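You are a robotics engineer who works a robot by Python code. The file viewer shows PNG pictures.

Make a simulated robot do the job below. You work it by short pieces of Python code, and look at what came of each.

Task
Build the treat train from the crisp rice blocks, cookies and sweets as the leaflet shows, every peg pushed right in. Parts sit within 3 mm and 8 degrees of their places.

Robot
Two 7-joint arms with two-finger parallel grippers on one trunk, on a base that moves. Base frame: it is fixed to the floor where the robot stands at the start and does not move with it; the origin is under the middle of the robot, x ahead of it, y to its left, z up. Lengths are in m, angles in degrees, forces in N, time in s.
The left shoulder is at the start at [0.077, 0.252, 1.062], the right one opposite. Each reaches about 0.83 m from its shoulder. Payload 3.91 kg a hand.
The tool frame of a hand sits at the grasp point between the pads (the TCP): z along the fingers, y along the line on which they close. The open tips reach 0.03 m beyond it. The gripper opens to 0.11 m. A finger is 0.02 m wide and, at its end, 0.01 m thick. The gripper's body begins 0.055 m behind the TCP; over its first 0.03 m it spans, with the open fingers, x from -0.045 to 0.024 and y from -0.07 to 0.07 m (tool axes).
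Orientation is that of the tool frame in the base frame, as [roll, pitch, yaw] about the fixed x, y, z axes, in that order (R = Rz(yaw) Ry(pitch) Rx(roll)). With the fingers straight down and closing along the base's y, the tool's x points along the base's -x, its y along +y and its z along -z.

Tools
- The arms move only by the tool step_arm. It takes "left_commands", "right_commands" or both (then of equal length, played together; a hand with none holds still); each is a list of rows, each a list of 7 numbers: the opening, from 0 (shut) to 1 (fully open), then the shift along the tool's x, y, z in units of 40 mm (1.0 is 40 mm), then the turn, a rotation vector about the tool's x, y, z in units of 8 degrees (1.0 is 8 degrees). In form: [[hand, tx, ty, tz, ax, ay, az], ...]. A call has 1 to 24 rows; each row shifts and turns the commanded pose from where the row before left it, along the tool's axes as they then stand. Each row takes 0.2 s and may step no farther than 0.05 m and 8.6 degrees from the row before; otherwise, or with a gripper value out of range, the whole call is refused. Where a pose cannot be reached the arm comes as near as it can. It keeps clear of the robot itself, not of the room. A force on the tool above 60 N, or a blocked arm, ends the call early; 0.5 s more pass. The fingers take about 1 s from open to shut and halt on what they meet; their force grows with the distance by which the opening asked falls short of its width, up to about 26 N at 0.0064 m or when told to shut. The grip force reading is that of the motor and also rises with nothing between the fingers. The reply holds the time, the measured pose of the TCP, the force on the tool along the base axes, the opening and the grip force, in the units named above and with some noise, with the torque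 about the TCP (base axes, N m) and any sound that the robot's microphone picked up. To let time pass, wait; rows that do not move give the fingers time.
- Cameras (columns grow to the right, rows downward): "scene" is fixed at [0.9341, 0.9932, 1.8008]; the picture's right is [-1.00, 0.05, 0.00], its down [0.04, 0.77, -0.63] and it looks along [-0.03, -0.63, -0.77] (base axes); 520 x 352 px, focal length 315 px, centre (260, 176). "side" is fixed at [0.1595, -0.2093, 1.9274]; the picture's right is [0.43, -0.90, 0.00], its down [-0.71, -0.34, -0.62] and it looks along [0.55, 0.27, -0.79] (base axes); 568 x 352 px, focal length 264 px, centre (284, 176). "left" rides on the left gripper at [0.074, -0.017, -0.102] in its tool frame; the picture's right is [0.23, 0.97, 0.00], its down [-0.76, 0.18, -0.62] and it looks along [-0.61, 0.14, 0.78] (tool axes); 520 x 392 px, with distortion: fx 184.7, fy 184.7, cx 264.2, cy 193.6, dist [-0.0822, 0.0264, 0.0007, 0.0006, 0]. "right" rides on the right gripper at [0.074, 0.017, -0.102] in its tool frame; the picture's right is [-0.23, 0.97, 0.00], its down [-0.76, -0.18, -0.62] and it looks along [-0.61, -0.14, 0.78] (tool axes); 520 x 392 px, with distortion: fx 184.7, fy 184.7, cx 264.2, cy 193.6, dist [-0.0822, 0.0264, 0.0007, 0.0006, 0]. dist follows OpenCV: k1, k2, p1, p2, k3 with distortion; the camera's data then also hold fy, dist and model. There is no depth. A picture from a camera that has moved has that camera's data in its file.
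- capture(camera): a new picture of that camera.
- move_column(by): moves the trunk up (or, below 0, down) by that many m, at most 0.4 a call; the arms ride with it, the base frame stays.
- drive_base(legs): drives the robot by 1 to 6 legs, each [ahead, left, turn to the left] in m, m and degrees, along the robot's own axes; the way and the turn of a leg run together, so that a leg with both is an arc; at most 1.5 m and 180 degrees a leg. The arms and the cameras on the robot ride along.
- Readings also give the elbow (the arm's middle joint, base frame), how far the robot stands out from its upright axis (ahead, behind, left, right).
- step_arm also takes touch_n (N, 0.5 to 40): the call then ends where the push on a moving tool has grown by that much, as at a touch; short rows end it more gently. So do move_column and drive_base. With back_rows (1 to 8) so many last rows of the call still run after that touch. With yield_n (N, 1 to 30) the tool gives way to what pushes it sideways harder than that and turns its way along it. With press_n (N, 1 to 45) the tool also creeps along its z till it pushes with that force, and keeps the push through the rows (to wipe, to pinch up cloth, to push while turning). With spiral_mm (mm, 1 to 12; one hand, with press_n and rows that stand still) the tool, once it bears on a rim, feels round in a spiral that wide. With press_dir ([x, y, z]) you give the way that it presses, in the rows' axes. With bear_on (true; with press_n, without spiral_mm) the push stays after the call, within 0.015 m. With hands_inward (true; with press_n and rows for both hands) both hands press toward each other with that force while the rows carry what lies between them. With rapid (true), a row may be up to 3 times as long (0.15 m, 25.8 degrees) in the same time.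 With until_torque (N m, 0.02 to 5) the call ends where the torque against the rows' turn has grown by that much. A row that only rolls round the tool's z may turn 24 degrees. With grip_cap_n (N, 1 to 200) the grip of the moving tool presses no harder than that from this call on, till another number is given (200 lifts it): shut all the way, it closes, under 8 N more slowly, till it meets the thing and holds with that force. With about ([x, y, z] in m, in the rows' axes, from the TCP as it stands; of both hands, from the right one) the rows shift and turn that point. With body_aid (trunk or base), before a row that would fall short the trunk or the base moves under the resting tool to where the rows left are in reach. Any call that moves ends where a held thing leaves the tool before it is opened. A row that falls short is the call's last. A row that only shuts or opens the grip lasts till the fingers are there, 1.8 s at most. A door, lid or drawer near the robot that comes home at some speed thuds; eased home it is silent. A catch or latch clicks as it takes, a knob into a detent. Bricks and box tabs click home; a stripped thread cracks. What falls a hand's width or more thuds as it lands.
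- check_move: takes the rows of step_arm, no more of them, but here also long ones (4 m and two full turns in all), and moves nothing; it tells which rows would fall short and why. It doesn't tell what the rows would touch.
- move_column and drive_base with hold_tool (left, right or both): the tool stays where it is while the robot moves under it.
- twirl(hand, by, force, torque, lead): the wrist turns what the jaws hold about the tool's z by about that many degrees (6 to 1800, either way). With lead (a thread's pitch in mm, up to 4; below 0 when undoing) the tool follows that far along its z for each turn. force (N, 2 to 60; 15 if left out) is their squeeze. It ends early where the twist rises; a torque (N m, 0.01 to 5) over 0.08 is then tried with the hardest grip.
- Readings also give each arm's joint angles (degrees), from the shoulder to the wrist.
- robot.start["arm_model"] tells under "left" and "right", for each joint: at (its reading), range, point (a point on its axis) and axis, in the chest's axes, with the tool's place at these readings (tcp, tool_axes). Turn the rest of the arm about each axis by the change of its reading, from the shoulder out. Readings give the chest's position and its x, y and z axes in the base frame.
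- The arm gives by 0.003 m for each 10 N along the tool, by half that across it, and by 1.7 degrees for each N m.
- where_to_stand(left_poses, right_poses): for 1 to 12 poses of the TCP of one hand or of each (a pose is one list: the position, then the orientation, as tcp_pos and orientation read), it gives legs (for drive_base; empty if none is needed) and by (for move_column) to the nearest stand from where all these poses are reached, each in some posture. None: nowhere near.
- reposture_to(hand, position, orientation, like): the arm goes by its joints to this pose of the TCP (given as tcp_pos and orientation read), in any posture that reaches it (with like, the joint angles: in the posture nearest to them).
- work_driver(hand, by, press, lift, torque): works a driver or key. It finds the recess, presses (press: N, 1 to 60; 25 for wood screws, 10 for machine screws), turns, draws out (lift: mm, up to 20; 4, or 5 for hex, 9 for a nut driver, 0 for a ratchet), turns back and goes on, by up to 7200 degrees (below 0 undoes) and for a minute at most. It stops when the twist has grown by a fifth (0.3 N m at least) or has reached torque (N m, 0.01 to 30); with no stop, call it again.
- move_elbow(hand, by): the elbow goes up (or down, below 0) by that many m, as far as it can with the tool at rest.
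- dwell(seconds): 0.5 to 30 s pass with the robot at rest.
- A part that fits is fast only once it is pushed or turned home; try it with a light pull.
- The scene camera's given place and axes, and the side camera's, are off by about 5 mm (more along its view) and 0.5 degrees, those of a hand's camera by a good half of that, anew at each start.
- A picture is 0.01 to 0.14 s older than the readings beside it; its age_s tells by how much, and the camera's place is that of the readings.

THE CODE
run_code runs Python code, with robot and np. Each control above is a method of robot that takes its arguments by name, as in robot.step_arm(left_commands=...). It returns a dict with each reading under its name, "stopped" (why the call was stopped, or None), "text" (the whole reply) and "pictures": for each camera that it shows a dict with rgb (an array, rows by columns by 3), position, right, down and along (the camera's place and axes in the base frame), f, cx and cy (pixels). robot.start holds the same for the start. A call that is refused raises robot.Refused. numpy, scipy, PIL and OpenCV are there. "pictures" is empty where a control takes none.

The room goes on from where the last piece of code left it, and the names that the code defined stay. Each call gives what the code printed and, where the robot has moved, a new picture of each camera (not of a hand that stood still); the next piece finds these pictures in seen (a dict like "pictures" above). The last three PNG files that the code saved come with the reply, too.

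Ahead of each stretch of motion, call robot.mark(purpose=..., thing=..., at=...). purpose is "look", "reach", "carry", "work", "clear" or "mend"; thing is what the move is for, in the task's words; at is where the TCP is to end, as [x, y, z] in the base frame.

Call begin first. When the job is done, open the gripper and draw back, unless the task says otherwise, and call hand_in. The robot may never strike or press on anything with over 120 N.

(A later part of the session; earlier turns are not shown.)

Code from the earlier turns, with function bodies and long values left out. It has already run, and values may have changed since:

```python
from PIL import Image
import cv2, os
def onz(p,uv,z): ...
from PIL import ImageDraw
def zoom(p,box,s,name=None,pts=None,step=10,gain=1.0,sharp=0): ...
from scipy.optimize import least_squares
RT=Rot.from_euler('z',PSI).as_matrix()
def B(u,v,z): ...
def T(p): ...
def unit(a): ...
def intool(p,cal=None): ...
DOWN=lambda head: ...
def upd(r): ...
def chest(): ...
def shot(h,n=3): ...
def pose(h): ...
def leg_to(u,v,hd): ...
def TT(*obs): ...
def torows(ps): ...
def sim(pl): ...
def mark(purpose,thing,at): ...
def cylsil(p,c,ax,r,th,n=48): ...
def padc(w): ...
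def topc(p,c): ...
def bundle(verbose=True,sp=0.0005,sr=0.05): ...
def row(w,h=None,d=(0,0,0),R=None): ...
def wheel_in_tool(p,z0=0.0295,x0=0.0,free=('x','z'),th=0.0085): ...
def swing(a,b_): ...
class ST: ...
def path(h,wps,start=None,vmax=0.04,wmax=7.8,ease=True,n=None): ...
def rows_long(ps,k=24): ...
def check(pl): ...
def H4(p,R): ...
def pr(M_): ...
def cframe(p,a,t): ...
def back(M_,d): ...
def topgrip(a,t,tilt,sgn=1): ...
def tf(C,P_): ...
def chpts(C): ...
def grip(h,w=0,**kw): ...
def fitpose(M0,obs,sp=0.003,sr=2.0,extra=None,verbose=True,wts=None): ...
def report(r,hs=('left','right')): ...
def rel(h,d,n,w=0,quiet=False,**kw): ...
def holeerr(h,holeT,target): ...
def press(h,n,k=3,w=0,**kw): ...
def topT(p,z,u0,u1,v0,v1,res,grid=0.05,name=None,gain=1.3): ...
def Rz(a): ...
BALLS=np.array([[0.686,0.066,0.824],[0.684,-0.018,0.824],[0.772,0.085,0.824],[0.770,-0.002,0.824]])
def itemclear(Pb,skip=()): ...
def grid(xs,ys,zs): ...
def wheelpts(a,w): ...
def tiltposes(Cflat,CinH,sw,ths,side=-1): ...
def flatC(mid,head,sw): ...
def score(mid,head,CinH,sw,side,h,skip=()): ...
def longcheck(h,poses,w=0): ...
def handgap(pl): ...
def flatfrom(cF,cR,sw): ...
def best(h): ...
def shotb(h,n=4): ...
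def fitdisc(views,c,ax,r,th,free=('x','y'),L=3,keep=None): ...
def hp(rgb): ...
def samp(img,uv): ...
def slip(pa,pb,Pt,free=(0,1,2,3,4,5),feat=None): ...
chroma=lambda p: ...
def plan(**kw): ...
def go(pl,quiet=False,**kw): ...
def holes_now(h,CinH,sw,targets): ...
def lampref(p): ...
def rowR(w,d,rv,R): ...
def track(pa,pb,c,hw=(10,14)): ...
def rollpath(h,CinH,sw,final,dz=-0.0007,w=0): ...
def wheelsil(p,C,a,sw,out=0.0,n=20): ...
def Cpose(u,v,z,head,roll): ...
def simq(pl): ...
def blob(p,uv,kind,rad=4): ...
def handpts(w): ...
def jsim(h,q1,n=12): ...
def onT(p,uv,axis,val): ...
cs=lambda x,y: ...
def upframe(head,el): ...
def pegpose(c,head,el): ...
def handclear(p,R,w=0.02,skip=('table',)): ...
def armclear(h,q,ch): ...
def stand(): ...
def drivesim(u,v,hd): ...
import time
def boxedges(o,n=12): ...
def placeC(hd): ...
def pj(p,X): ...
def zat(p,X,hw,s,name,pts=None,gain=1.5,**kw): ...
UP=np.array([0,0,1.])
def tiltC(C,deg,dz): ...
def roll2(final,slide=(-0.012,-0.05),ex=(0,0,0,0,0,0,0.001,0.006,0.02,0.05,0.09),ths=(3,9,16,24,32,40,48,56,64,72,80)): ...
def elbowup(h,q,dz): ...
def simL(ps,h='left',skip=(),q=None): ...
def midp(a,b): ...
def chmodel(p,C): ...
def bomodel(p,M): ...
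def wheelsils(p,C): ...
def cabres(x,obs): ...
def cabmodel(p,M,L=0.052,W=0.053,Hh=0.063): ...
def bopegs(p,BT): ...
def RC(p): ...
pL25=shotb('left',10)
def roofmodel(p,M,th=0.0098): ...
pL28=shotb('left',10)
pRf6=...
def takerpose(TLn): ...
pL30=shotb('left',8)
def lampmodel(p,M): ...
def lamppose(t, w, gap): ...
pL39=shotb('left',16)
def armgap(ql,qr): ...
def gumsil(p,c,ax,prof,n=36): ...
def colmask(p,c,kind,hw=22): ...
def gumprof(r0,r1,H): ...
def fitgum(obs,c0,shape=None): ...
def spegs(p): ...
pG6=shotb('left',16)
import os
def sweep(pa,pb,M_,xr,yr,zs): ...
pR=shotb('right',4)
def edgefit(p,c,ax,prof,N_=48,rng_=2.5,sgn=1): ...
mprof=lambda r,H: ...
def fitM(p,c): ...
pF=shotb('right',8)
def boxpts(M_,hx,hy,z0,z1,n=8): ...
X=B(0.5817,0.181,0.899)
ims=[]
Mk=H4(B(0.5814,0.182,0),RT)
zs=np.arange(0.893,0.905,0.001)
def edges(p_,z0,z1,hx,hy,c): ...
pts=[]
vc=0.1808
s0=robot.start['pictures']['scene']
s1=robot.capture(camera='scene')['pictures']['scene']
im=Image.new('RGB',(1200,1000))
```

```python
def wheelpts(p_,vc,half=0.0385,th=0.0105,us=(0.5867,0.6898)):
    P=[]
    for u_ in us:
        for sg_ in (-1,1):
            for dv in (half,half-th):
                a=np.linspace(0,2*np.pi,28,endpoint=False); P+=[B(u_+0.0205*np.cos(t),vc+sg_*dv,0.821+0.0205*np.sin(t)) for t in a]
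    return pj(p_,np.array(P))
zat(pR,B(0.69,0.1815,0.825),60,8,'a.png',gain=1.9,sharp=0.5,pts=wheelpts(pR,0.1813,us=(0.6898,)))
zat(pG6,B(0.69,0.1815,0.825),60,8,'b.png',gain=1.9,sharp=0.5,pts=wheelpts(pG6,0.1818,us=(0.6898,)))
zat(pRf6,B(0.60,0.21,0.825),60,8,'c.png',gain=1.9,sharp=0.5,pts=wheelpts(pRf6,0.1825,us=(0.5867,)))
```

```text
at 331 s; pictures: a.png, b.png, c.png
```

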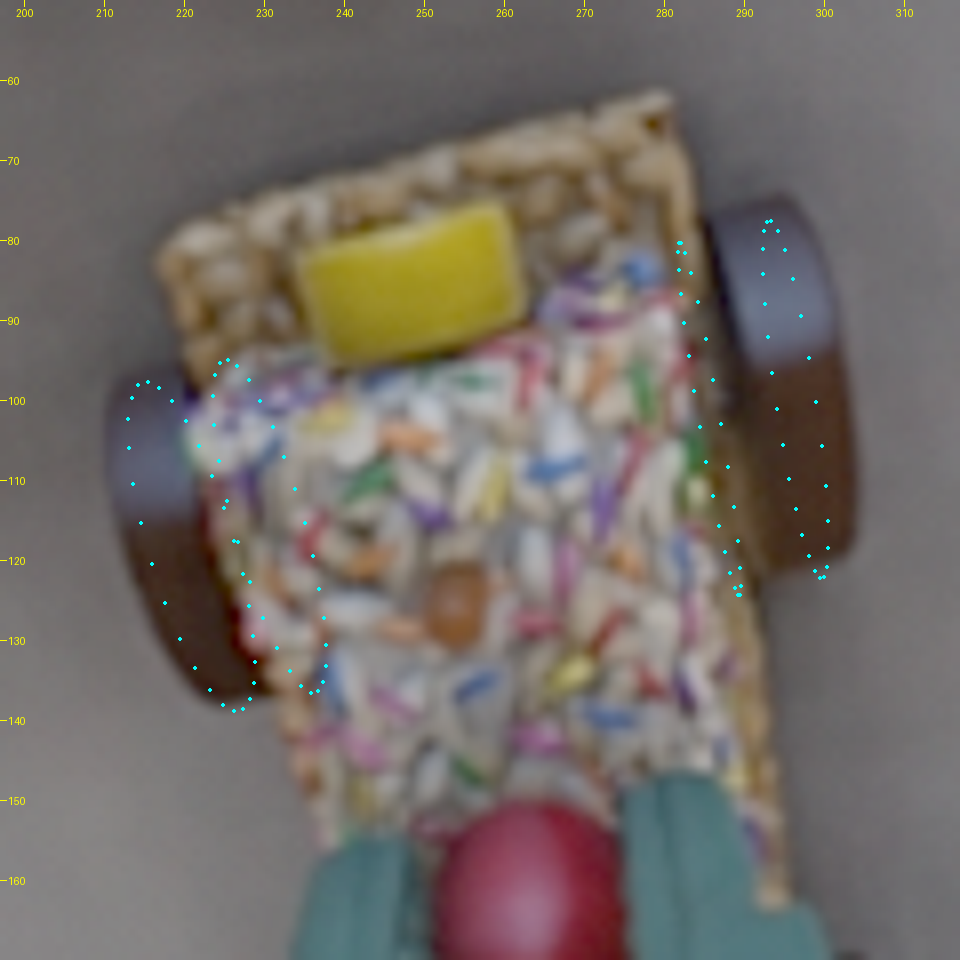

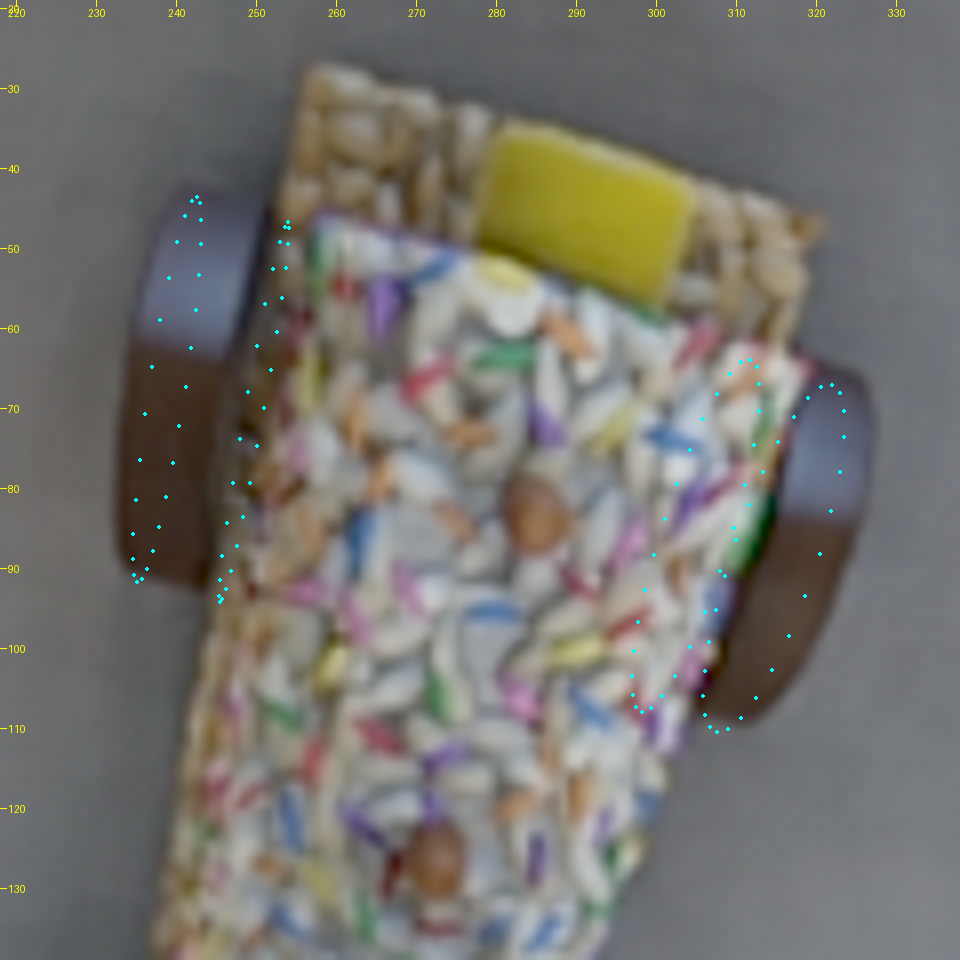

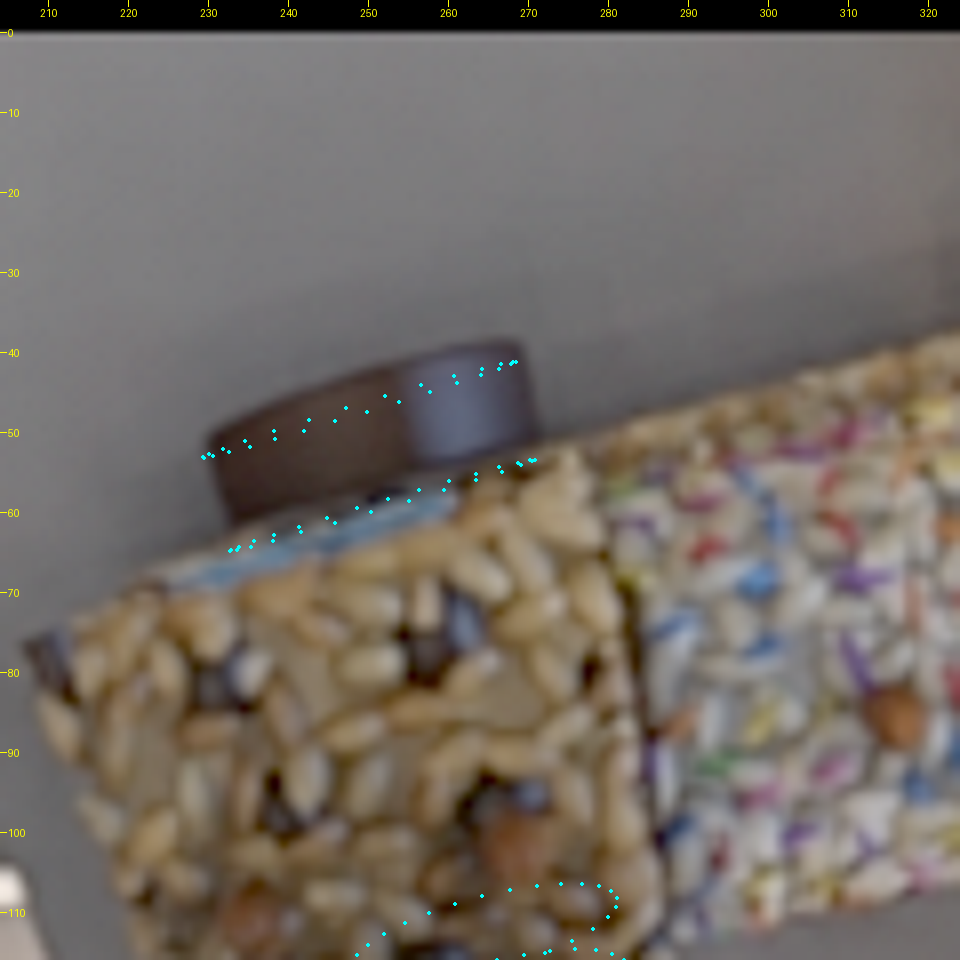

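```python
L_=[]
for k_,v_ in list(globals().items()):
    if isinstance(v_,dict) and 'rgb' in v_ and 'position' in v_ and 'tp' in v_:
        pc=np.array(v_['position']); o=[]
        for nm_,u_,v0 in (('FL',0.6898,0.222),('FR',0.6898,0.141),('RL',0.5867,0.222),('RR',0.5867,0.141)):
            X=B(u_,v0,0.821); dd=np.linalg.norm(pc-X)
            if dd<0.26 and (X-pc)@np.array(v_['along'])>0.4*dd:
                uv=pj(v_,X)[0]
                if 10<uv[0]<510 and 10<uv[1]<205: o.append((nm_,round(float(dd),2)))
        if o: L_.append((k_,T(pc).round(3).tolist(),o))
for l_ in L_: print(l_)
print(os.popen('ls -t pics | head -5; cat pics/2566_left.json | head -c 600').read())
```

```text
('p', [0.71, 0.198, 1.016], [('FL', 0.2), ('FR', 0.2), ('RL', 0.23), ('RR', 0.24)])
('pR', [0.735, 0.166, 1.015], [('FL', 0.21), ('FR', 0.2), ('RL', 0.25), ('RR', 0.25)])
('L7', [0.688, 0.24, 1.014], [('FL', 0.19), ('FR', 0.22), ('RL', 0.22), ('RR', 0.24)])
('L8', [0.69, 0.214, 0.963], [('FL', 0.14), ('FR', 0.16), ('RL', 0.18), ('RR', 0.19)])
('L9', [0.717, 0.297, 0.997], [('FL', 0.19), ('FR', 0.24)])
('L10', [0.717, 0.297, 0.996], [('FL', 0.19), ('FR', 0.24)])
('R10', [0.681, 0.117, 1.002], [('FL', 0.21), ('FR', 0.18)])
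('R11', [0.681, 0.114, 0.999], [('FL', 0.21), ('FR', 0.18)])
('R12', [0.542, 0.115, 1.008], [('FR', 0.24), ('RL', 0.22), ('RR', 0.19)])
('R13', [0.498, 0.151, 0.973], [('RL', 0.19), ('RR', 0.18)])
('R15', [0.493, 0.149, 0.949], [('RL', 0.17), ('RR', 0.16)])
('R16', [0.496, 0.15, 0.991], [('RL', 0.21), ('RR', 0.19)])
('L17', [0.597, 0.061, 0.984], [('FR', 0.2), ('RR', 0.18)])
('L18', [0.598, 0.06, 0.946], [('FR', 0.18), ('RR', 0.15)])
('L19', [0.649, 0.077, 0.948], [('FR', 0.15), ('RR', 0.15)])
('L20', [0.649, 0.077, 0.946], [('FR', 0.15), ('RR', 0.15)])
('L23', [0.557, 0.13, 0.953], [('FL', 0.21), ('FR', 0.19), ('RL', 0.16), ('RR', 0.14)])
('L24', [0.559, 0.131, 0.947], [('FL', 0.2), ('FR', 0.18), ('RL', 0.16), ('RR', 0.13)])
('L25', [0.557, 0.131, 0.947], [('FL', 0.2), ('FR', 0.18), ('RL', 0.16), ('RR', 0.13)])
('R26', [0.54, 0.14, 1.011], [('FL', 0.26), ('FR', 0.24), ('RL', 0.21), ('RR', 0.2)])
('R27', [0.57, 0.215, 0.978], [('FL', 0.2), ('RL', 0.16), ('RR', 0.17)])
('R28', [0.567, 0.216, 0.973], [('FL', 0.2), ('RL', 0.15), ('RR', 0.17)])
('R29', [0.566, 0.216, 0.971], [('FL', 0.2), ('RL', 0.15), ('RR', 0.17)])
('R31', [0.571, 0.214, 0.954], [('FL', 0.18), ('RL', 0.13), ('RR', 0.15)])
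('R34', [0.509, 0.106, 0.928], [('FL', 0.24), ('FR', 0.21), ('RL', 0.18), ('RR', 0.14)])
('R35', [0.657, 0.06, 0.969], [('FL', 0.22)])
('L36', [0.763, 0.374, 0.95], [('FL', 0.21)])
('L37', [0.762, 0.29, 0.949], [('FR', 0.21)])
('R37', [0.657, 0.06, 0.968], [('FL', 0.22)])
('L38', [0.761, 0.291, 0.948], [('FR', 0.21)])
('L39', [0.761, 0.291, 0.948], [('FR', 0.21)])
('R39', [0.659, -0.016, 0.965], [('FR', 0.22)])
('R43', [0.688, 0.227, 0.944], [('FL', 0.12), ('FR', 0.15), ('RL', 0.16), ('RR', 0.18)])
('pC6', [0.595, 0.123, 0.974], [('FL', 0.21), ('FR', 0.18), ('RL', 0.18)])
('pC7', [0.595, 0.122, 0.962], [('FL', 0.2), ('FR', 0.17), ('RL', 0.17)])
('pC8', [0.595, 0.122, 0.962], [('FL', 0.2), ('FR', 0.17), ('RL', 0.17)])
('pL1', [0.704, 0.174, 0.979], [('FL', 0.17), ('FR', 0.16), ('RL', 0.2), ('RR', 0.2)])
('pL6', [0.72, 0.251, 0.982], [('RR', 0.24)])
('pL7', [0.721, 0.251, 0.982], [('RR', 0.24)])
('pR9', [0.58, 0.197, 0.958], [('FL', 0.18), ('FR', 0.18), ('RL', 0.14), ('RR', 0.15)])
('pR10', [0.579, 0.198, 0.947], [('FL', 0.17), ('RL', 0.13), ('RR', 0.14)])
('pR11', [0.619, 0.197, 0.944], [('FL', 0.14), ('FR', 0.15)])
('pR12', [0.619, 0.198, 0.944], [('FL', 0.14), ('FR', 0.15)])
('pR13', [0.619, 0.198, 0.944], [('FL', 0.14), ('FR', 0.15)])
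('pR14', [0.513, 0.199, 0.945], [('RL', 0.15), ('RR', 0.16)])
('pR15', [0.513, 0.199, 0.945], [('RL', 0.15), ('RR', 0.16)])
('pL12', [0.667, 0.282, 1.034], [('FL', 0.22), ('FR', 0.26)])
('pL13', [0.661, 0.196, 1.02], [('FL', 0.2), ('FR', 0.21)])
('pL14', [0.66, 0.197, 1.0], [('FL', 0.18), ('FR', 0.19)])
('pL15', [0.658, 0.197, 0.997], [('FL', 0.18), ('FR', 0.19)])
('pL16', [0.658, 0.197, 0.998], [('FL', 0.18), ('FR', 0.19)])
('pL20', [0.653, 0.277, 1.028], [('FL', 0.22), ('FR', 0.25), ('RL', 0.22), ('RR', 0.26)])
('pL21', [0.66, 0.199, 1.014], [('FR', 0.2), ('RL', 0.21), ('RR', 0.21)])
('pL22', [0.662, 0.199, 0.995], [('FR', 0.19), ('RL', 0.19), ('RR', 0.2)])
('pL23', [0.661, 0.198, 0.992], [('FR', 0.18), ('RL', 0.19), ('RR', 0.2)])
('pL24', [0.661, 0.198, 0.99], [('FR', 0.18), ('RL', 0.19), ('RR', 0.19)])
('pL25', [0.612, 0.207, 0.978], [('FL', 0.18), ('RL', 0.16)])
('pL26', [0.612, 0.204, 0.947], [('RL', 0.13)])
('pL27', [0.612, 0.204, 0.947], [('RL', 0.13)])
('pRf6', [0.601, 0.215, 1.052], [('FL', 0.25), ('FR', 0.26), ('RL', 0.23), ('RR', 0.24)])
('pRf7', [0.6, 0.254, 1.046], [('FL', 0.24), ('RL', 0.23), ('RR', 0.25)])
('pRf8', [0.6, 0.252, 1.032], [('FL', 0.23), ('FR', 0.26), ('RL', 0.21), ('RR', 0.24)])
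('pRf9', [0.6, 0.253, 1.032], [('FL', 0.23), ('FR', 0.26), ('RL', 0.21), ('RR', 0.24)])
('pRf10', [0.599, 0.253, 1.031], [('FL', 0.23), ('FR', 0.25), ('RL', 0.21), ('RR', 0.24)])
('pR25', [0.827, 0.165, 1.001], [('FL', 0.23), ('FR', 0.23)])
('pR26', [0.823, 0.165, 0.971], [('FR', 0.2)])
('pR27', [0.814, 0.164, 0.977], [('FL', 0.21), ('FR', 0.2)])
('pR28', [0.812, 0.164, 0.975], [('FL', 0.21), ('FR', 0.2)])
('pR29', [0.805, 0.164, 0.975], [('FL', 0.2), ('FR', 0.19)])
('pL40', [0.596, 0.181, 1.073], [('RL', 0.26), ('RR', 0.26)])
('pL41', [0.595, 0.183, 1.067], [('RL', 0.25), ('RR', 0.25)])
('pR30', [0.804, 0.164, 0.975], [('FL', 0.2), ('FR', 0.19)])
('pR31', [0.792, 0.164, 0.976], [('FL', 0.19), ('FR', 0.19)])
('pL42', [0.595, 0.183, 1.067], [('RL', 0.25), ('RR', 0.25)])
('pR32', [0.791, 0.164, 0.976], [('FL', 0.19), ('FR', 0.19)])
('pL43', [0.595, 0.183, 1.067], [('RL', 0.25), ('RR', 0.25)])
('pR33', [0.791, 0.164, 0.975], [('FL', 0.19), ('FR', 0.19)])
('pL44', [0.595, 0.183, 1.067], [('RL', 0.25), ('RR', 0.25)])
('pR34', [0.803, 0.164, 0.977], [('FL', 0.2), ('FR', 0.19)])
('pR35', [0.801, 0.165, 0.977], [('FL', 0.2), ('FR', 0.19)])
('pL45', [0.595, 0.183, 1.067], [('RL', 0.25), ('RR', 0.25)])
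('pG5', [0.714, 0.198, 1.051], [('FL', 0.23), ('FR', 0.24)])
('pG6', [0.709, 0.199, 1.029], [('FL', 0.21), ('FR', 0.22), ('RL', 0.24), ('RR', 0.25)])
('pM4', [0.722, 0.167, 1.07], [('FL', 0.26), ('FR', 0.25)])
('pM5', [0.696, 0.165, 1.059], [('FL', 0.24), ('FR', 0.24)])
('pM6', [0.694, 0.164, 1.041], [('FL', 0.23), ('FR', 0.22)])
('pM7', [0.693, 0.164, 1.041], [('FL', 0.23), ('FR', 0.22)])
000_left.json
000_left.png
000_right.json
000_right.png
000_scene.json
{"position": [0.7348, -0.0072, 1.0145], "right": [-0.0457, -0.999, 0.0015], "down": [-0.7816, 0.0367, 0.6227], "along": [-0.6221, 0.0273, -0.7825], "f": 184.7, "cx": 264.2, "cy": 193.6, "fy": 184.7, "dist": [-0.0822, 0.0264, 0.0007, 0.0006, 0], "model": "radial", "age_s": 0.047}
at 331 s; pictures: none, as the robot has not moved
```

```python
def strip(ps,X,hw,s,name,us):
    ims=[]
    for k_ in ps:
        p_=globals()[k_]; im=zat(p_,X,hw,s,None,gain=1.8,sharp=0.5,pts=wheelpts(p_,0.1818,us=us)); ImageDraw.Draw(im).text((30,im.size[1]-20),k_,fill=(255,255,255)); ims.append(im)
    W_=ims[0].size[0]; o=Image.new('RGB',(W_*2,W_*((len(ims)+1)//2)))
    for i,im in enumerate(ims): o.paste(im,(W_*(i%2),W_*(i//2)))
    o.save(name)
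strip(['pR11','pR12','pR13','pL13'],B(0.6898,0.1818,0.821),75,4.4,'a.png',(0.6898,))
strip(['pR9','pR10','pR14','pR15'],B(0.5867,0.1818,0.821),85,4,'b.png',(0.5867,))
strip(['pL16','pR25','pR35','pM6'],B(0.6898,0.1818,0.821),60,5.5,'c.png',(0.6898,))
```

```text
at 331 s; pictures: a.png, b.png, c.png
```

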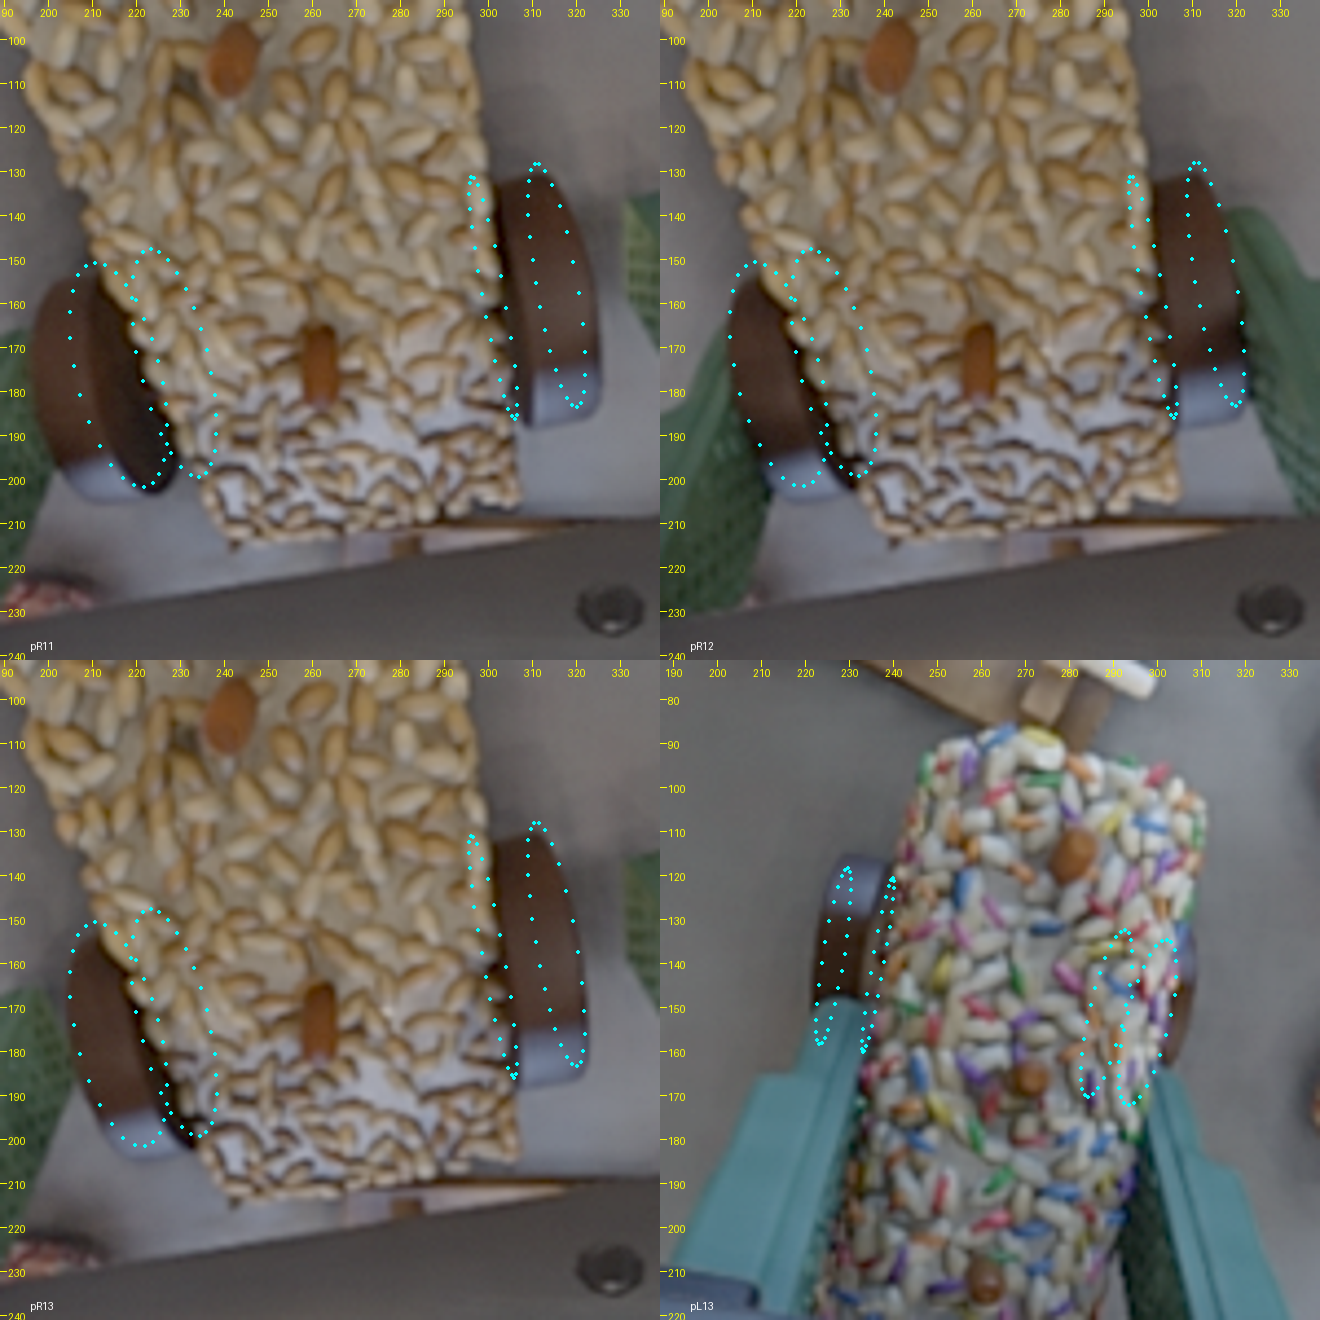

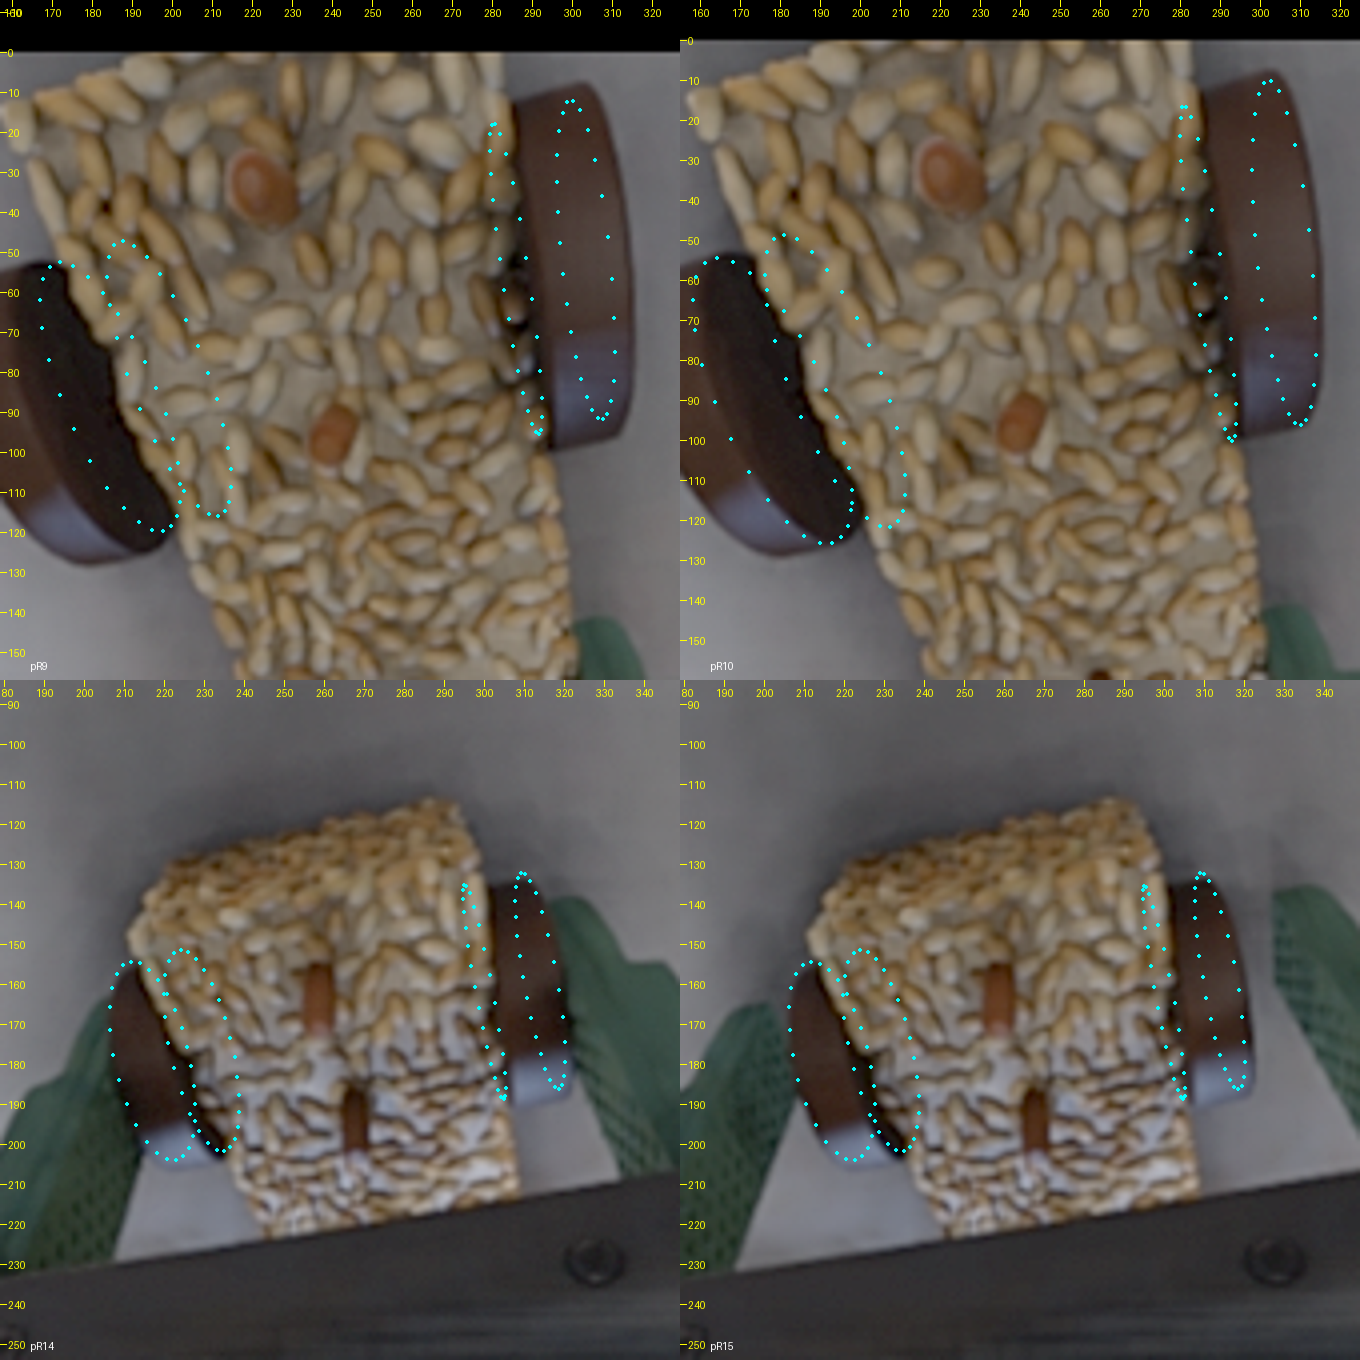

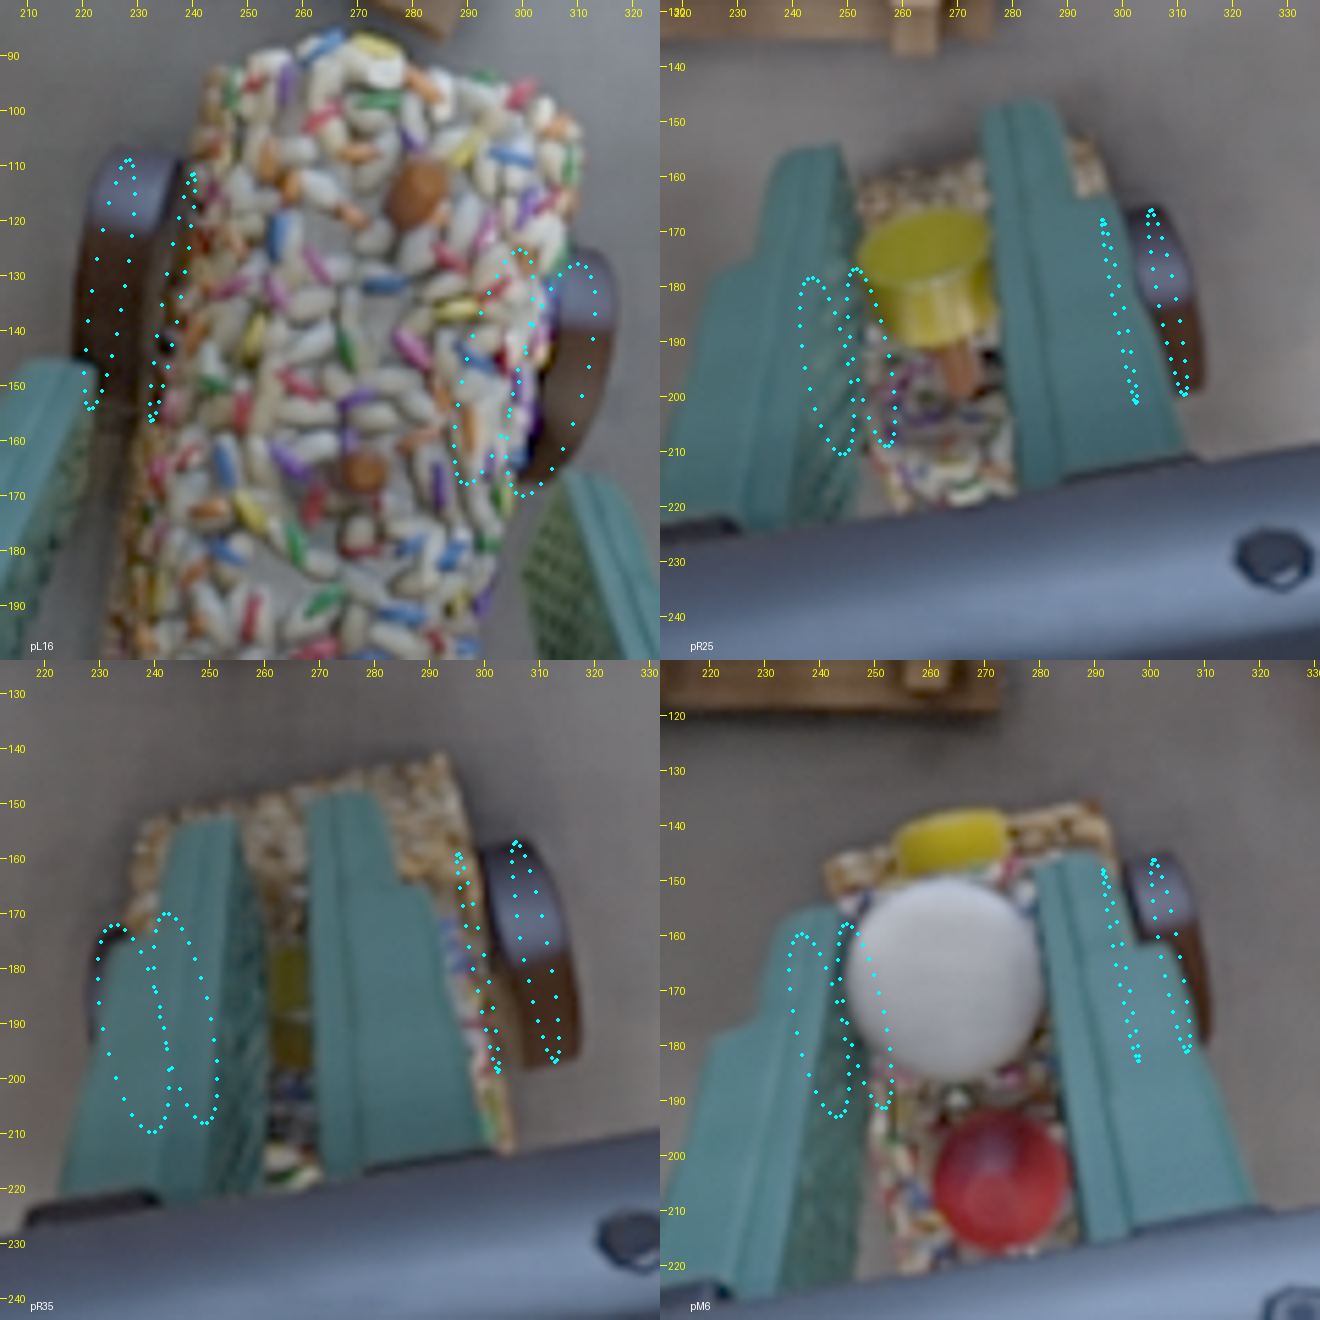

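```python
from scipy.spatial import ConvexHull
def wgeom(x,sg,r=0.0205,th=0.0105):
    u_,v_,z_,cam_,toe=x; ax=unit(B(np.tan(np.radians(toe)),sg,-np.tan(np.radians(cam_))))   # cam_>0: top leans outward
    e1=unit(np.cross(ax,UP)); e2=np.cross(ax,e1); a=np.linspace(0,2*np.pi,120,endpoint=False); ring=r*(np.outer(np.cos(a),e1)+np.outer(np.sin(a),e2)); c=B(u_,v_,z_)
    return np.vstack([c+ring+ax*th/2,c+ring-ax*th/2])
def whull(p,x,sg,**kw):
    uv=pj(p,wgeom(x,sg,**kw)); h=ConvexHull(uv); return uv[h.vertices],h.equations
def wedges(p,x,sg,L=3,**kw):
    V,_=whull(p,x,sg,**kw); V=np.vstack([V,V[:1]]); s=np.r_[0,np.cumsum(np.linalg.norm(np.diff(V,axis=0),axis=1))]; ss=np.arange(0,s[-1],1.2)
    f=lambda t:np.stack([np.interp(t%s[-1],s,V[:,0]),np.interp(t%s[-1],s,V[:,1])],1); Q=f(ss); Tn=f(ss+0.8)-f(ss-0.8); Nn=np.stack([Tn[:,1],-Tn[:,0]],1); Nn/=np.linalg.norm(Nn,axis=1)[:,None]
    Nn*=np.sign(((Q-V.mean(0))*Nn).sum(1))[:,None]
    im=p['rgb'].astype(np.float32); ts=np.arange(-L-2,L+2.01,0.125); out=[]
    for q,n_ in zip(Q,Nn):
        P_=q+ts[:,None]*n_
        if P_.min()<2 or P_[:,0].max()>517: continue
        C_=np.stack([samp(im[...,i],P_) for i in range(3)],1); g=C_[:,1]; d=np.gradient(cv2.GaussianBlur(g.reshape(-1,1).astype(np.float32),(0,0),3).ravel()); d[:16]=0; d[-16:]=0; i=d.argmax()
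        if i<=16 or i>=len(ts)-17: continue
        o=C_[min(i+16,len(ts)-1)]; n2=C_[i-14]
        if (o.max()-o.min())/o.mean()<0.17 and abs(o[1]-(o[0]+o[2])/2)<0.06*o.mean() and n2[1]<0.75*o[1] and n2[0]>n2[2]*1.05: out.append(P_[i])
    return np.array(out).reshape(-1,2)
def wres(p,E,x,sg,**kw):
    _,eq=whull(p,x,sg,**kw); return (E@eq[:,:2].T+eq[:,2]).max(1)
def wfit(ps,x0,sg,sig=(0.003,0.01,0.001,8,3),**kw):
    x0=np.array(x0,float); x=x0.copy(); sig=np.array(sig)
    for it in range(4):
        Es=[wedges(p,x,sg,4 if it==0 else 2,**kw) for p in ps]
        s=least_squares(lambda y:np.concatenate([wres(p,E,y,sg,**kw) for p,E in zip(ps,Es)]+[(y-x0)/sig*0.5]),x,x_scale=[1e-3,1e-3,1e-3,2,2],loss='soft_l1',f_scale=0.3); x=s.x
    return x,sum(len(E) for E in Es),np.median(np.abs(s.fun)),Es
WN={'FL':(0.6900,0.2165,1),'FR':(0.6900,0.1465,-1),'RL':(0.5867,0.2165,1),'RR':(0.5867,0.1465,-1)}
def wshow(k_,names,name=None,z0=0.821):
    p_=globals()[k_]; pts=[]; line=k_
    for nm_ in names:
        u_,v_,sg=WN[nm_]; x,n_,e_,Es=wfit([p_],[u_,v_,z0,0,0],sg); line+=f'  {nm_} u {x[0]:.4f} v {x[1]:.4f} z {x[2]:.4f} cam {x[3]:.1f} toe {x[4]:.1f} n{n_} e{e_:.2f}'
        pts+=[pj(p_,wgeom(x,sg)[::4])]
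    print(line)
    if name: zat(p_,B(WN[names[0]][0],0.1815,0.821),65,7,name,gain=1.8,sharp=0.4,pts=np.vstack(pts))
for k_ in ['pR12','pR13','pL16','pL21','pL24','pG5','pG6','pR','pF']: wshow(k_,['FL','FR'],{'pR13':'a.png','pG6':'b.png','pR':'c.png'}.get(k_))
for k_ in ['pR14','pR15','pL21','pL24','pL25','pL26','pRf6','pF']: wshow(k_,['RL','RR'] if k_ not in('pL25','pL26','pRf6') else ['RL'])
```

```text
pR12  FL u 0.6913 v 0.2148 z 0.8211 cam 1.6 toe 1.1 n17 e0.11  FR u 0.6929 v 0.1450 z 0.8210 cam 1.5 toe -5.3 n13 e0.09
pR13  FL u 0.6915 v 0.2151 z 0.8209 cam 2.1 toe 0.9 n43 e0.13  FR u 0.6925 v 0.1456 z 0.8210 cam -2.8 toe -2.6 n25 e0.18
pL16  FL u 0.6912 v 0.2159 z 0.8210 cam 6.2 toe -0.1 n21 e0.11  FR u 0.6922 v 0.1444 z 0.8211 cam -1.8 toe -0.5 n28 e0.15
pL21  FL u 0.6900 v 0.2165 z 0.8210 cam 0.0 toe 0.0 n0 e0.00  FR u 0.6922 v 0.1442 z 0.8208 cam 0.0 toe -1.0 n51 e0.20
pL24  FL u 0.6900 v 0.2182 z 0.8210 cam -1.1 toe -0.2 n5 e0.05  FR u 0.6924 v 0.1464 z 0.8208 cam 3.3 toe 0.2 n56 e0.12
pG5  FL u 0.6911 v 0.2159 z 0.8210 cam 4.1 toe -0.6 n31 e0.09  FR u 0.6922 v 0.1440 z 0.8211 cam -1.4 toe -0.5 n37 e0.20
pG6  FL u 0.6904 v 0.2167 z 0.8210 cam 3.7 toe -0.3 n36 e0.09  FR u 0.6919 v 0.1457 z 0.8214 cam 2.4 toe 1.2 n39 e0.17
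pR  FL u 0.6906 v 0.2148 z 0.8214 cam 8.2 toe -1.1 n35 e0.14  FR u 0.6910 v 0.1467 z 0.8211 cam 8.0 toe 0.9 n27 e0.14
pF  FL u 0.6900 v 0.2168 z 0.8210 cam 1.7 toe -1.4 n19 e0.11  FR u 0.6905 v 0.1457 z 0.8210 cam 3.1 toe 0.2 n17 e0.09
pR14  RL u 0.5879 v 0.2161 z 0.8210 cam 0.0 toe 0.1 n20 e0.13  RR u 0.5874 v 0.1487 z 0.8220 cam -20.6 toe 1.7 n21 e0.64
pR15  RL u 0.5878 v 0.2164 z 0.8210 cam 1.2 toe 0.2 n46 e0.13  RR u 0.5880 v 0.1477 z 0.8214 cam -0.2 toe -0.7 n23 e0.13
pL21  RL u 0.5868 v 0.2156 z 0.8211 cam 7.2 toe 0.1 n23 e0.12  RR u 0.5839 v 0.1475 z 0.8210 cam -0.1 toe -12.2 n13 e0.40
pL24  RL u 0.5871 v 0.2173 z 0.8213 cam 4.7 toe -0.1 n23 e0.12  RR u 0.5894 v 0.1491 z 0.8209 cam -11.8 toe -2.0 n10 e0.21
pL25  RL u 0.5873 v 0.2186 z 0.8209 cam -1.4 toe -1.4 n29 e0.15
pL26  RL u 0.5876 v 0.2171 z 0.8210 cam 2.8 toe 0.1 n24 e0.06
pRf6  RL u 0.5874 v 0.2176 z 0.8211 cam 3.4 toe -0.5 n36 e0.12
pF  RL u 0.5931 v 0.2263 z 0.8210 cam -13.3 toe 0.0 n26 e0.11  RR u 0.5853 v 0.1466 z 0.8210 cam 3.1 toe -1.5 n13 e0.10
at 331 s; pictures: a.png, b.png, c.png
```

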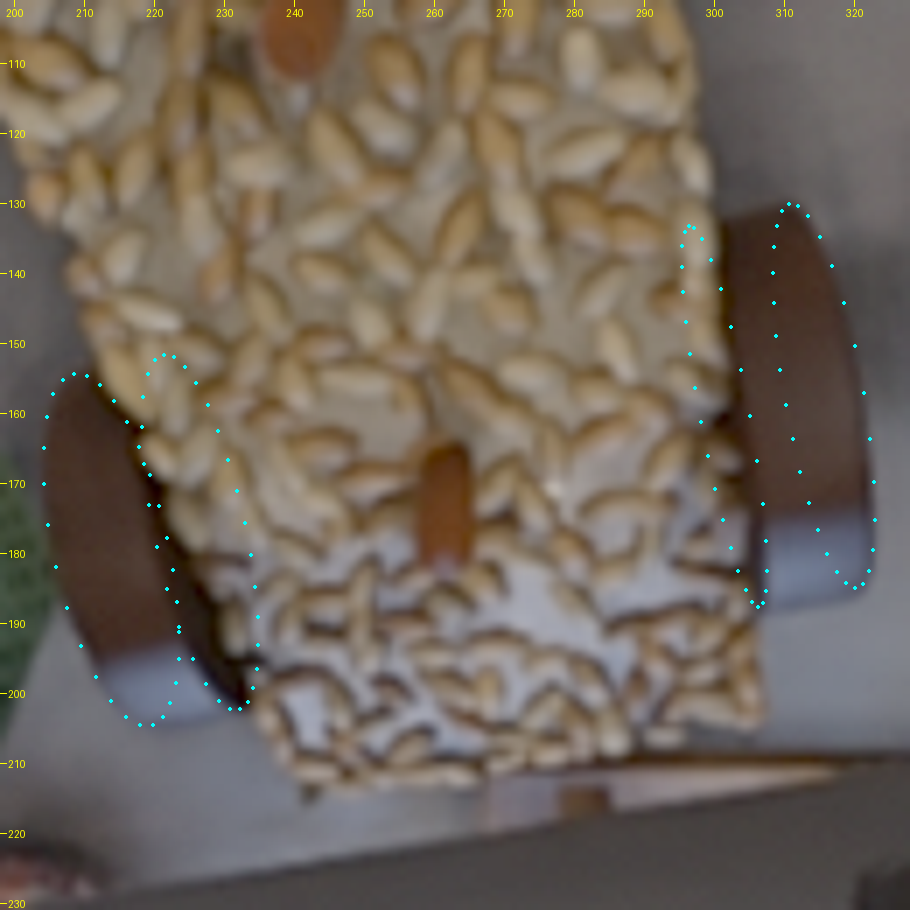

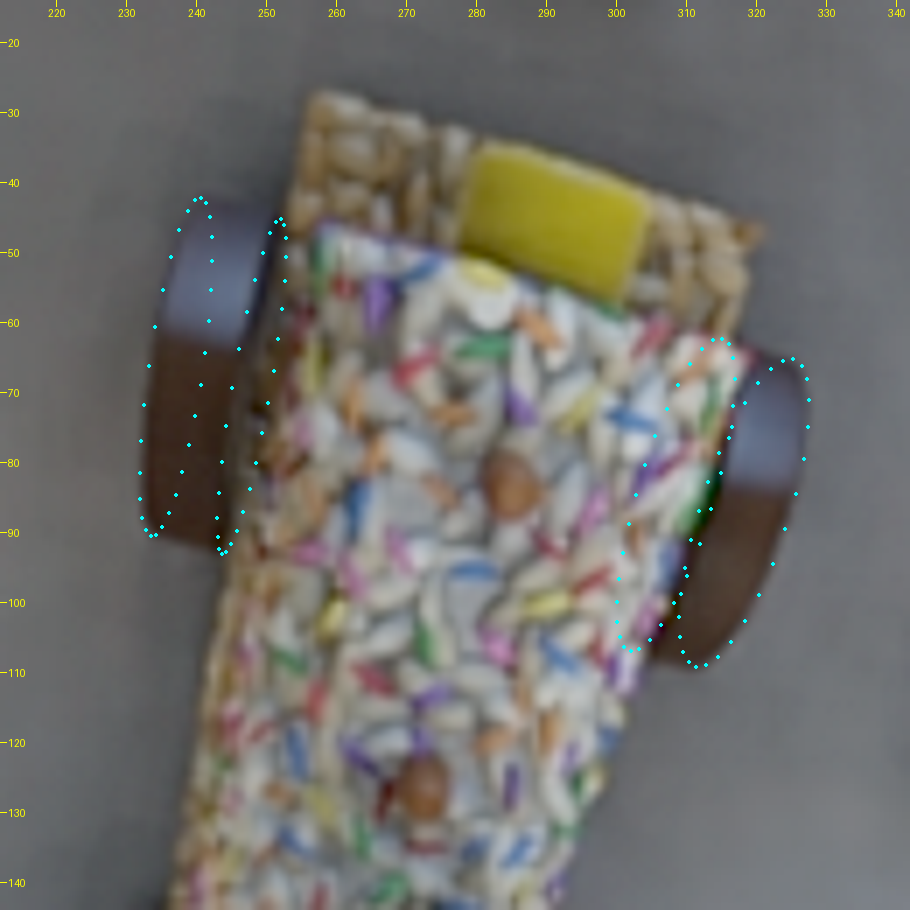

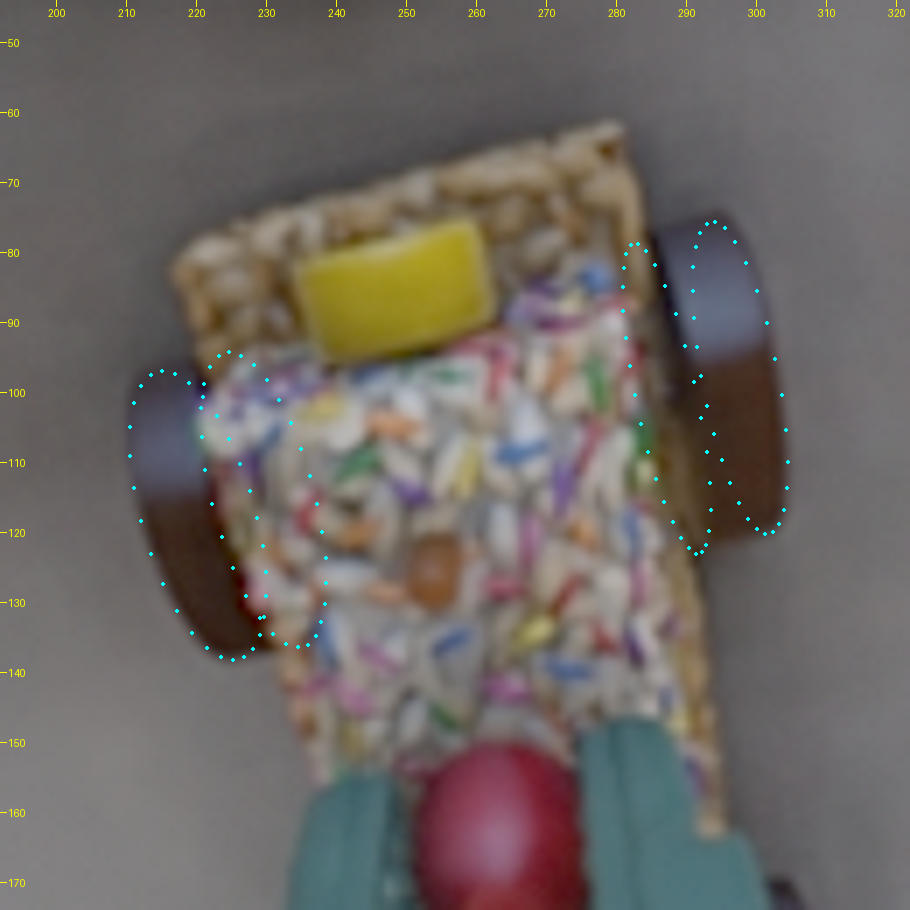

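```python
def shifted(p,d): q=dict(p); q['position']=np.array(p['position'])+d; return q
def joint(views,r0=0.0205,th0=0.0105,show=()):
    names=sorted({n for k,ns in views for n in ns}); X0=np.array([[WN[n][0]+0.0008,WN[n][1],0.821,2,0] for n in names]); nv=len(views)
    x0=np.r_[X0.ravel(),np.zeros(3*nv),r0,th0]; sig=np.r_[np.tile([0.003,0.01,0.002,10,4],len(names)),np.ones(3*nv)*0.001,0.0005,0.0005]; x=x0.copy()
    def un(y): return y[:X0.size].reshape(-1,5),y[X0.size:-2].reshape(-1,3),dict(r=y[-2],th=y[-1])
    for it in range(3):
        W_,D_,kw=un(x); Es=[[wedges(shifted(globals()[k],D_[i]),W_[names.index(n)],WN[n][2],3.5 if it==0 else 1.8,**kw) for n in ns] for i,(k,ns) in enumerate(views)]
        def f(y):
            W_,D_,kw=un(y); o=[(y-x0)/sig*0.6]
            for i,(k,ns) in enumerate(views):
                for n,E in zip(ns,Es[i]):
                    if len(E): o.append(wres(shifted(globals()[k],D_[i]),E,W_[names.index(n)],WN[n][2],**kw))
            return np.concatenate(o)
        s=least_squares(f,x,x_scale=sig,loss='soft_l1',f_scale=0.3,max_nfev=12); x=s.x
    W_,D_,kw=un(x)
    for n,w in zip(names,W_): print(n,w[:3].round(4),'lean',w[3].round(1),'toe',w[4].round(1))
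    print(kw,'res',np.median(np.abs(s.fun)).round(2),[(k,[len(E) for E in Es[i]]) for i,(k,ns) in enumerate(views)])
    for k,fn in show:
        i=[v[0] for v in views].index(k); p_=shifted(globals()[k],D_[i]); pts=np.vstack([pj(p_,wgeom(W_[names.index(n)],WN[n][2],**kw)[::4]) for n in views[i][1]])
        c=((pts.min(0)+pts.max(0))/2).astype(int); zoom(p_,(c[0]-50,c[1]-70,c[0]+50,c[1]+70),7,fn,gain=1.9,sharp=0.4,pts=pts)
    return dict(zip(names,W_))
t0=time.time()
Wnow=joint([('pG5',['FL','FR']),('pG6',['FL','FR']),('pR',['FL','FR']),('pF',['FL','FR','RR']),('pL',['FL','RL']),('pD5',['FR','RR']),('pL39',['FL','RL']),('pRf6',['RL']),('pL26',['RL']),('pR35',['FR']),('pL24',['FR','RL'])],show=[('pL','a.png'),('pD5','b.png')]); print(time.time()-t0)
Wsq=joint([('pR13',['FL','FR']),('pR15',['RL','RR'])])
```

```text
FL [0.691  0.2162 0.8223] lean 3.1 toe -0.7
FR [0.6914 0.1474 0.8219] lean 6.8 toe 0.6
RL [0.5866 0.2164 0.8222] lean 3.5 toe 0.1
RR [0.587  0.1479 0.8236] lean 4.0 toe -0.5
{'r': np.float64(0.020740120150950458), 'th': np.float64(0.010999552201024963)} res 0.11 [('pG5', [31, 30]), ('pG6', [35, 30]), ('pR', [32, 27]), ('pF', [19, 17, 11]), ('pL', [39, 31]), ('pD5', [22, 28]), ('pL39', [24, 16]), ('pRf6', [37]), ('pL26', [26]), ('pR35', [33]), ('pL24', [59, 23])]
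30.93761110305786
FL [0.6914 0.2157 0.8207] lean 2.1 toe 0.7
FR [0.6924 0.1452 0.8203] lean -1.5 toe -2.5
RL [0.5876 0.2164 0.8212] lean 2.1 toe 1.0
RR [0.5875 0.1481 0.822 ] lean 0.7 toe 0.0
{'r': np.float64(0.020473671376191882), 'th': np.float64(0.009650271748968889)} res 0.11 [('pR13', [40, 19]), ('pR15', [46, 23])]
at 331 s; pictures: a.png, b.png
```

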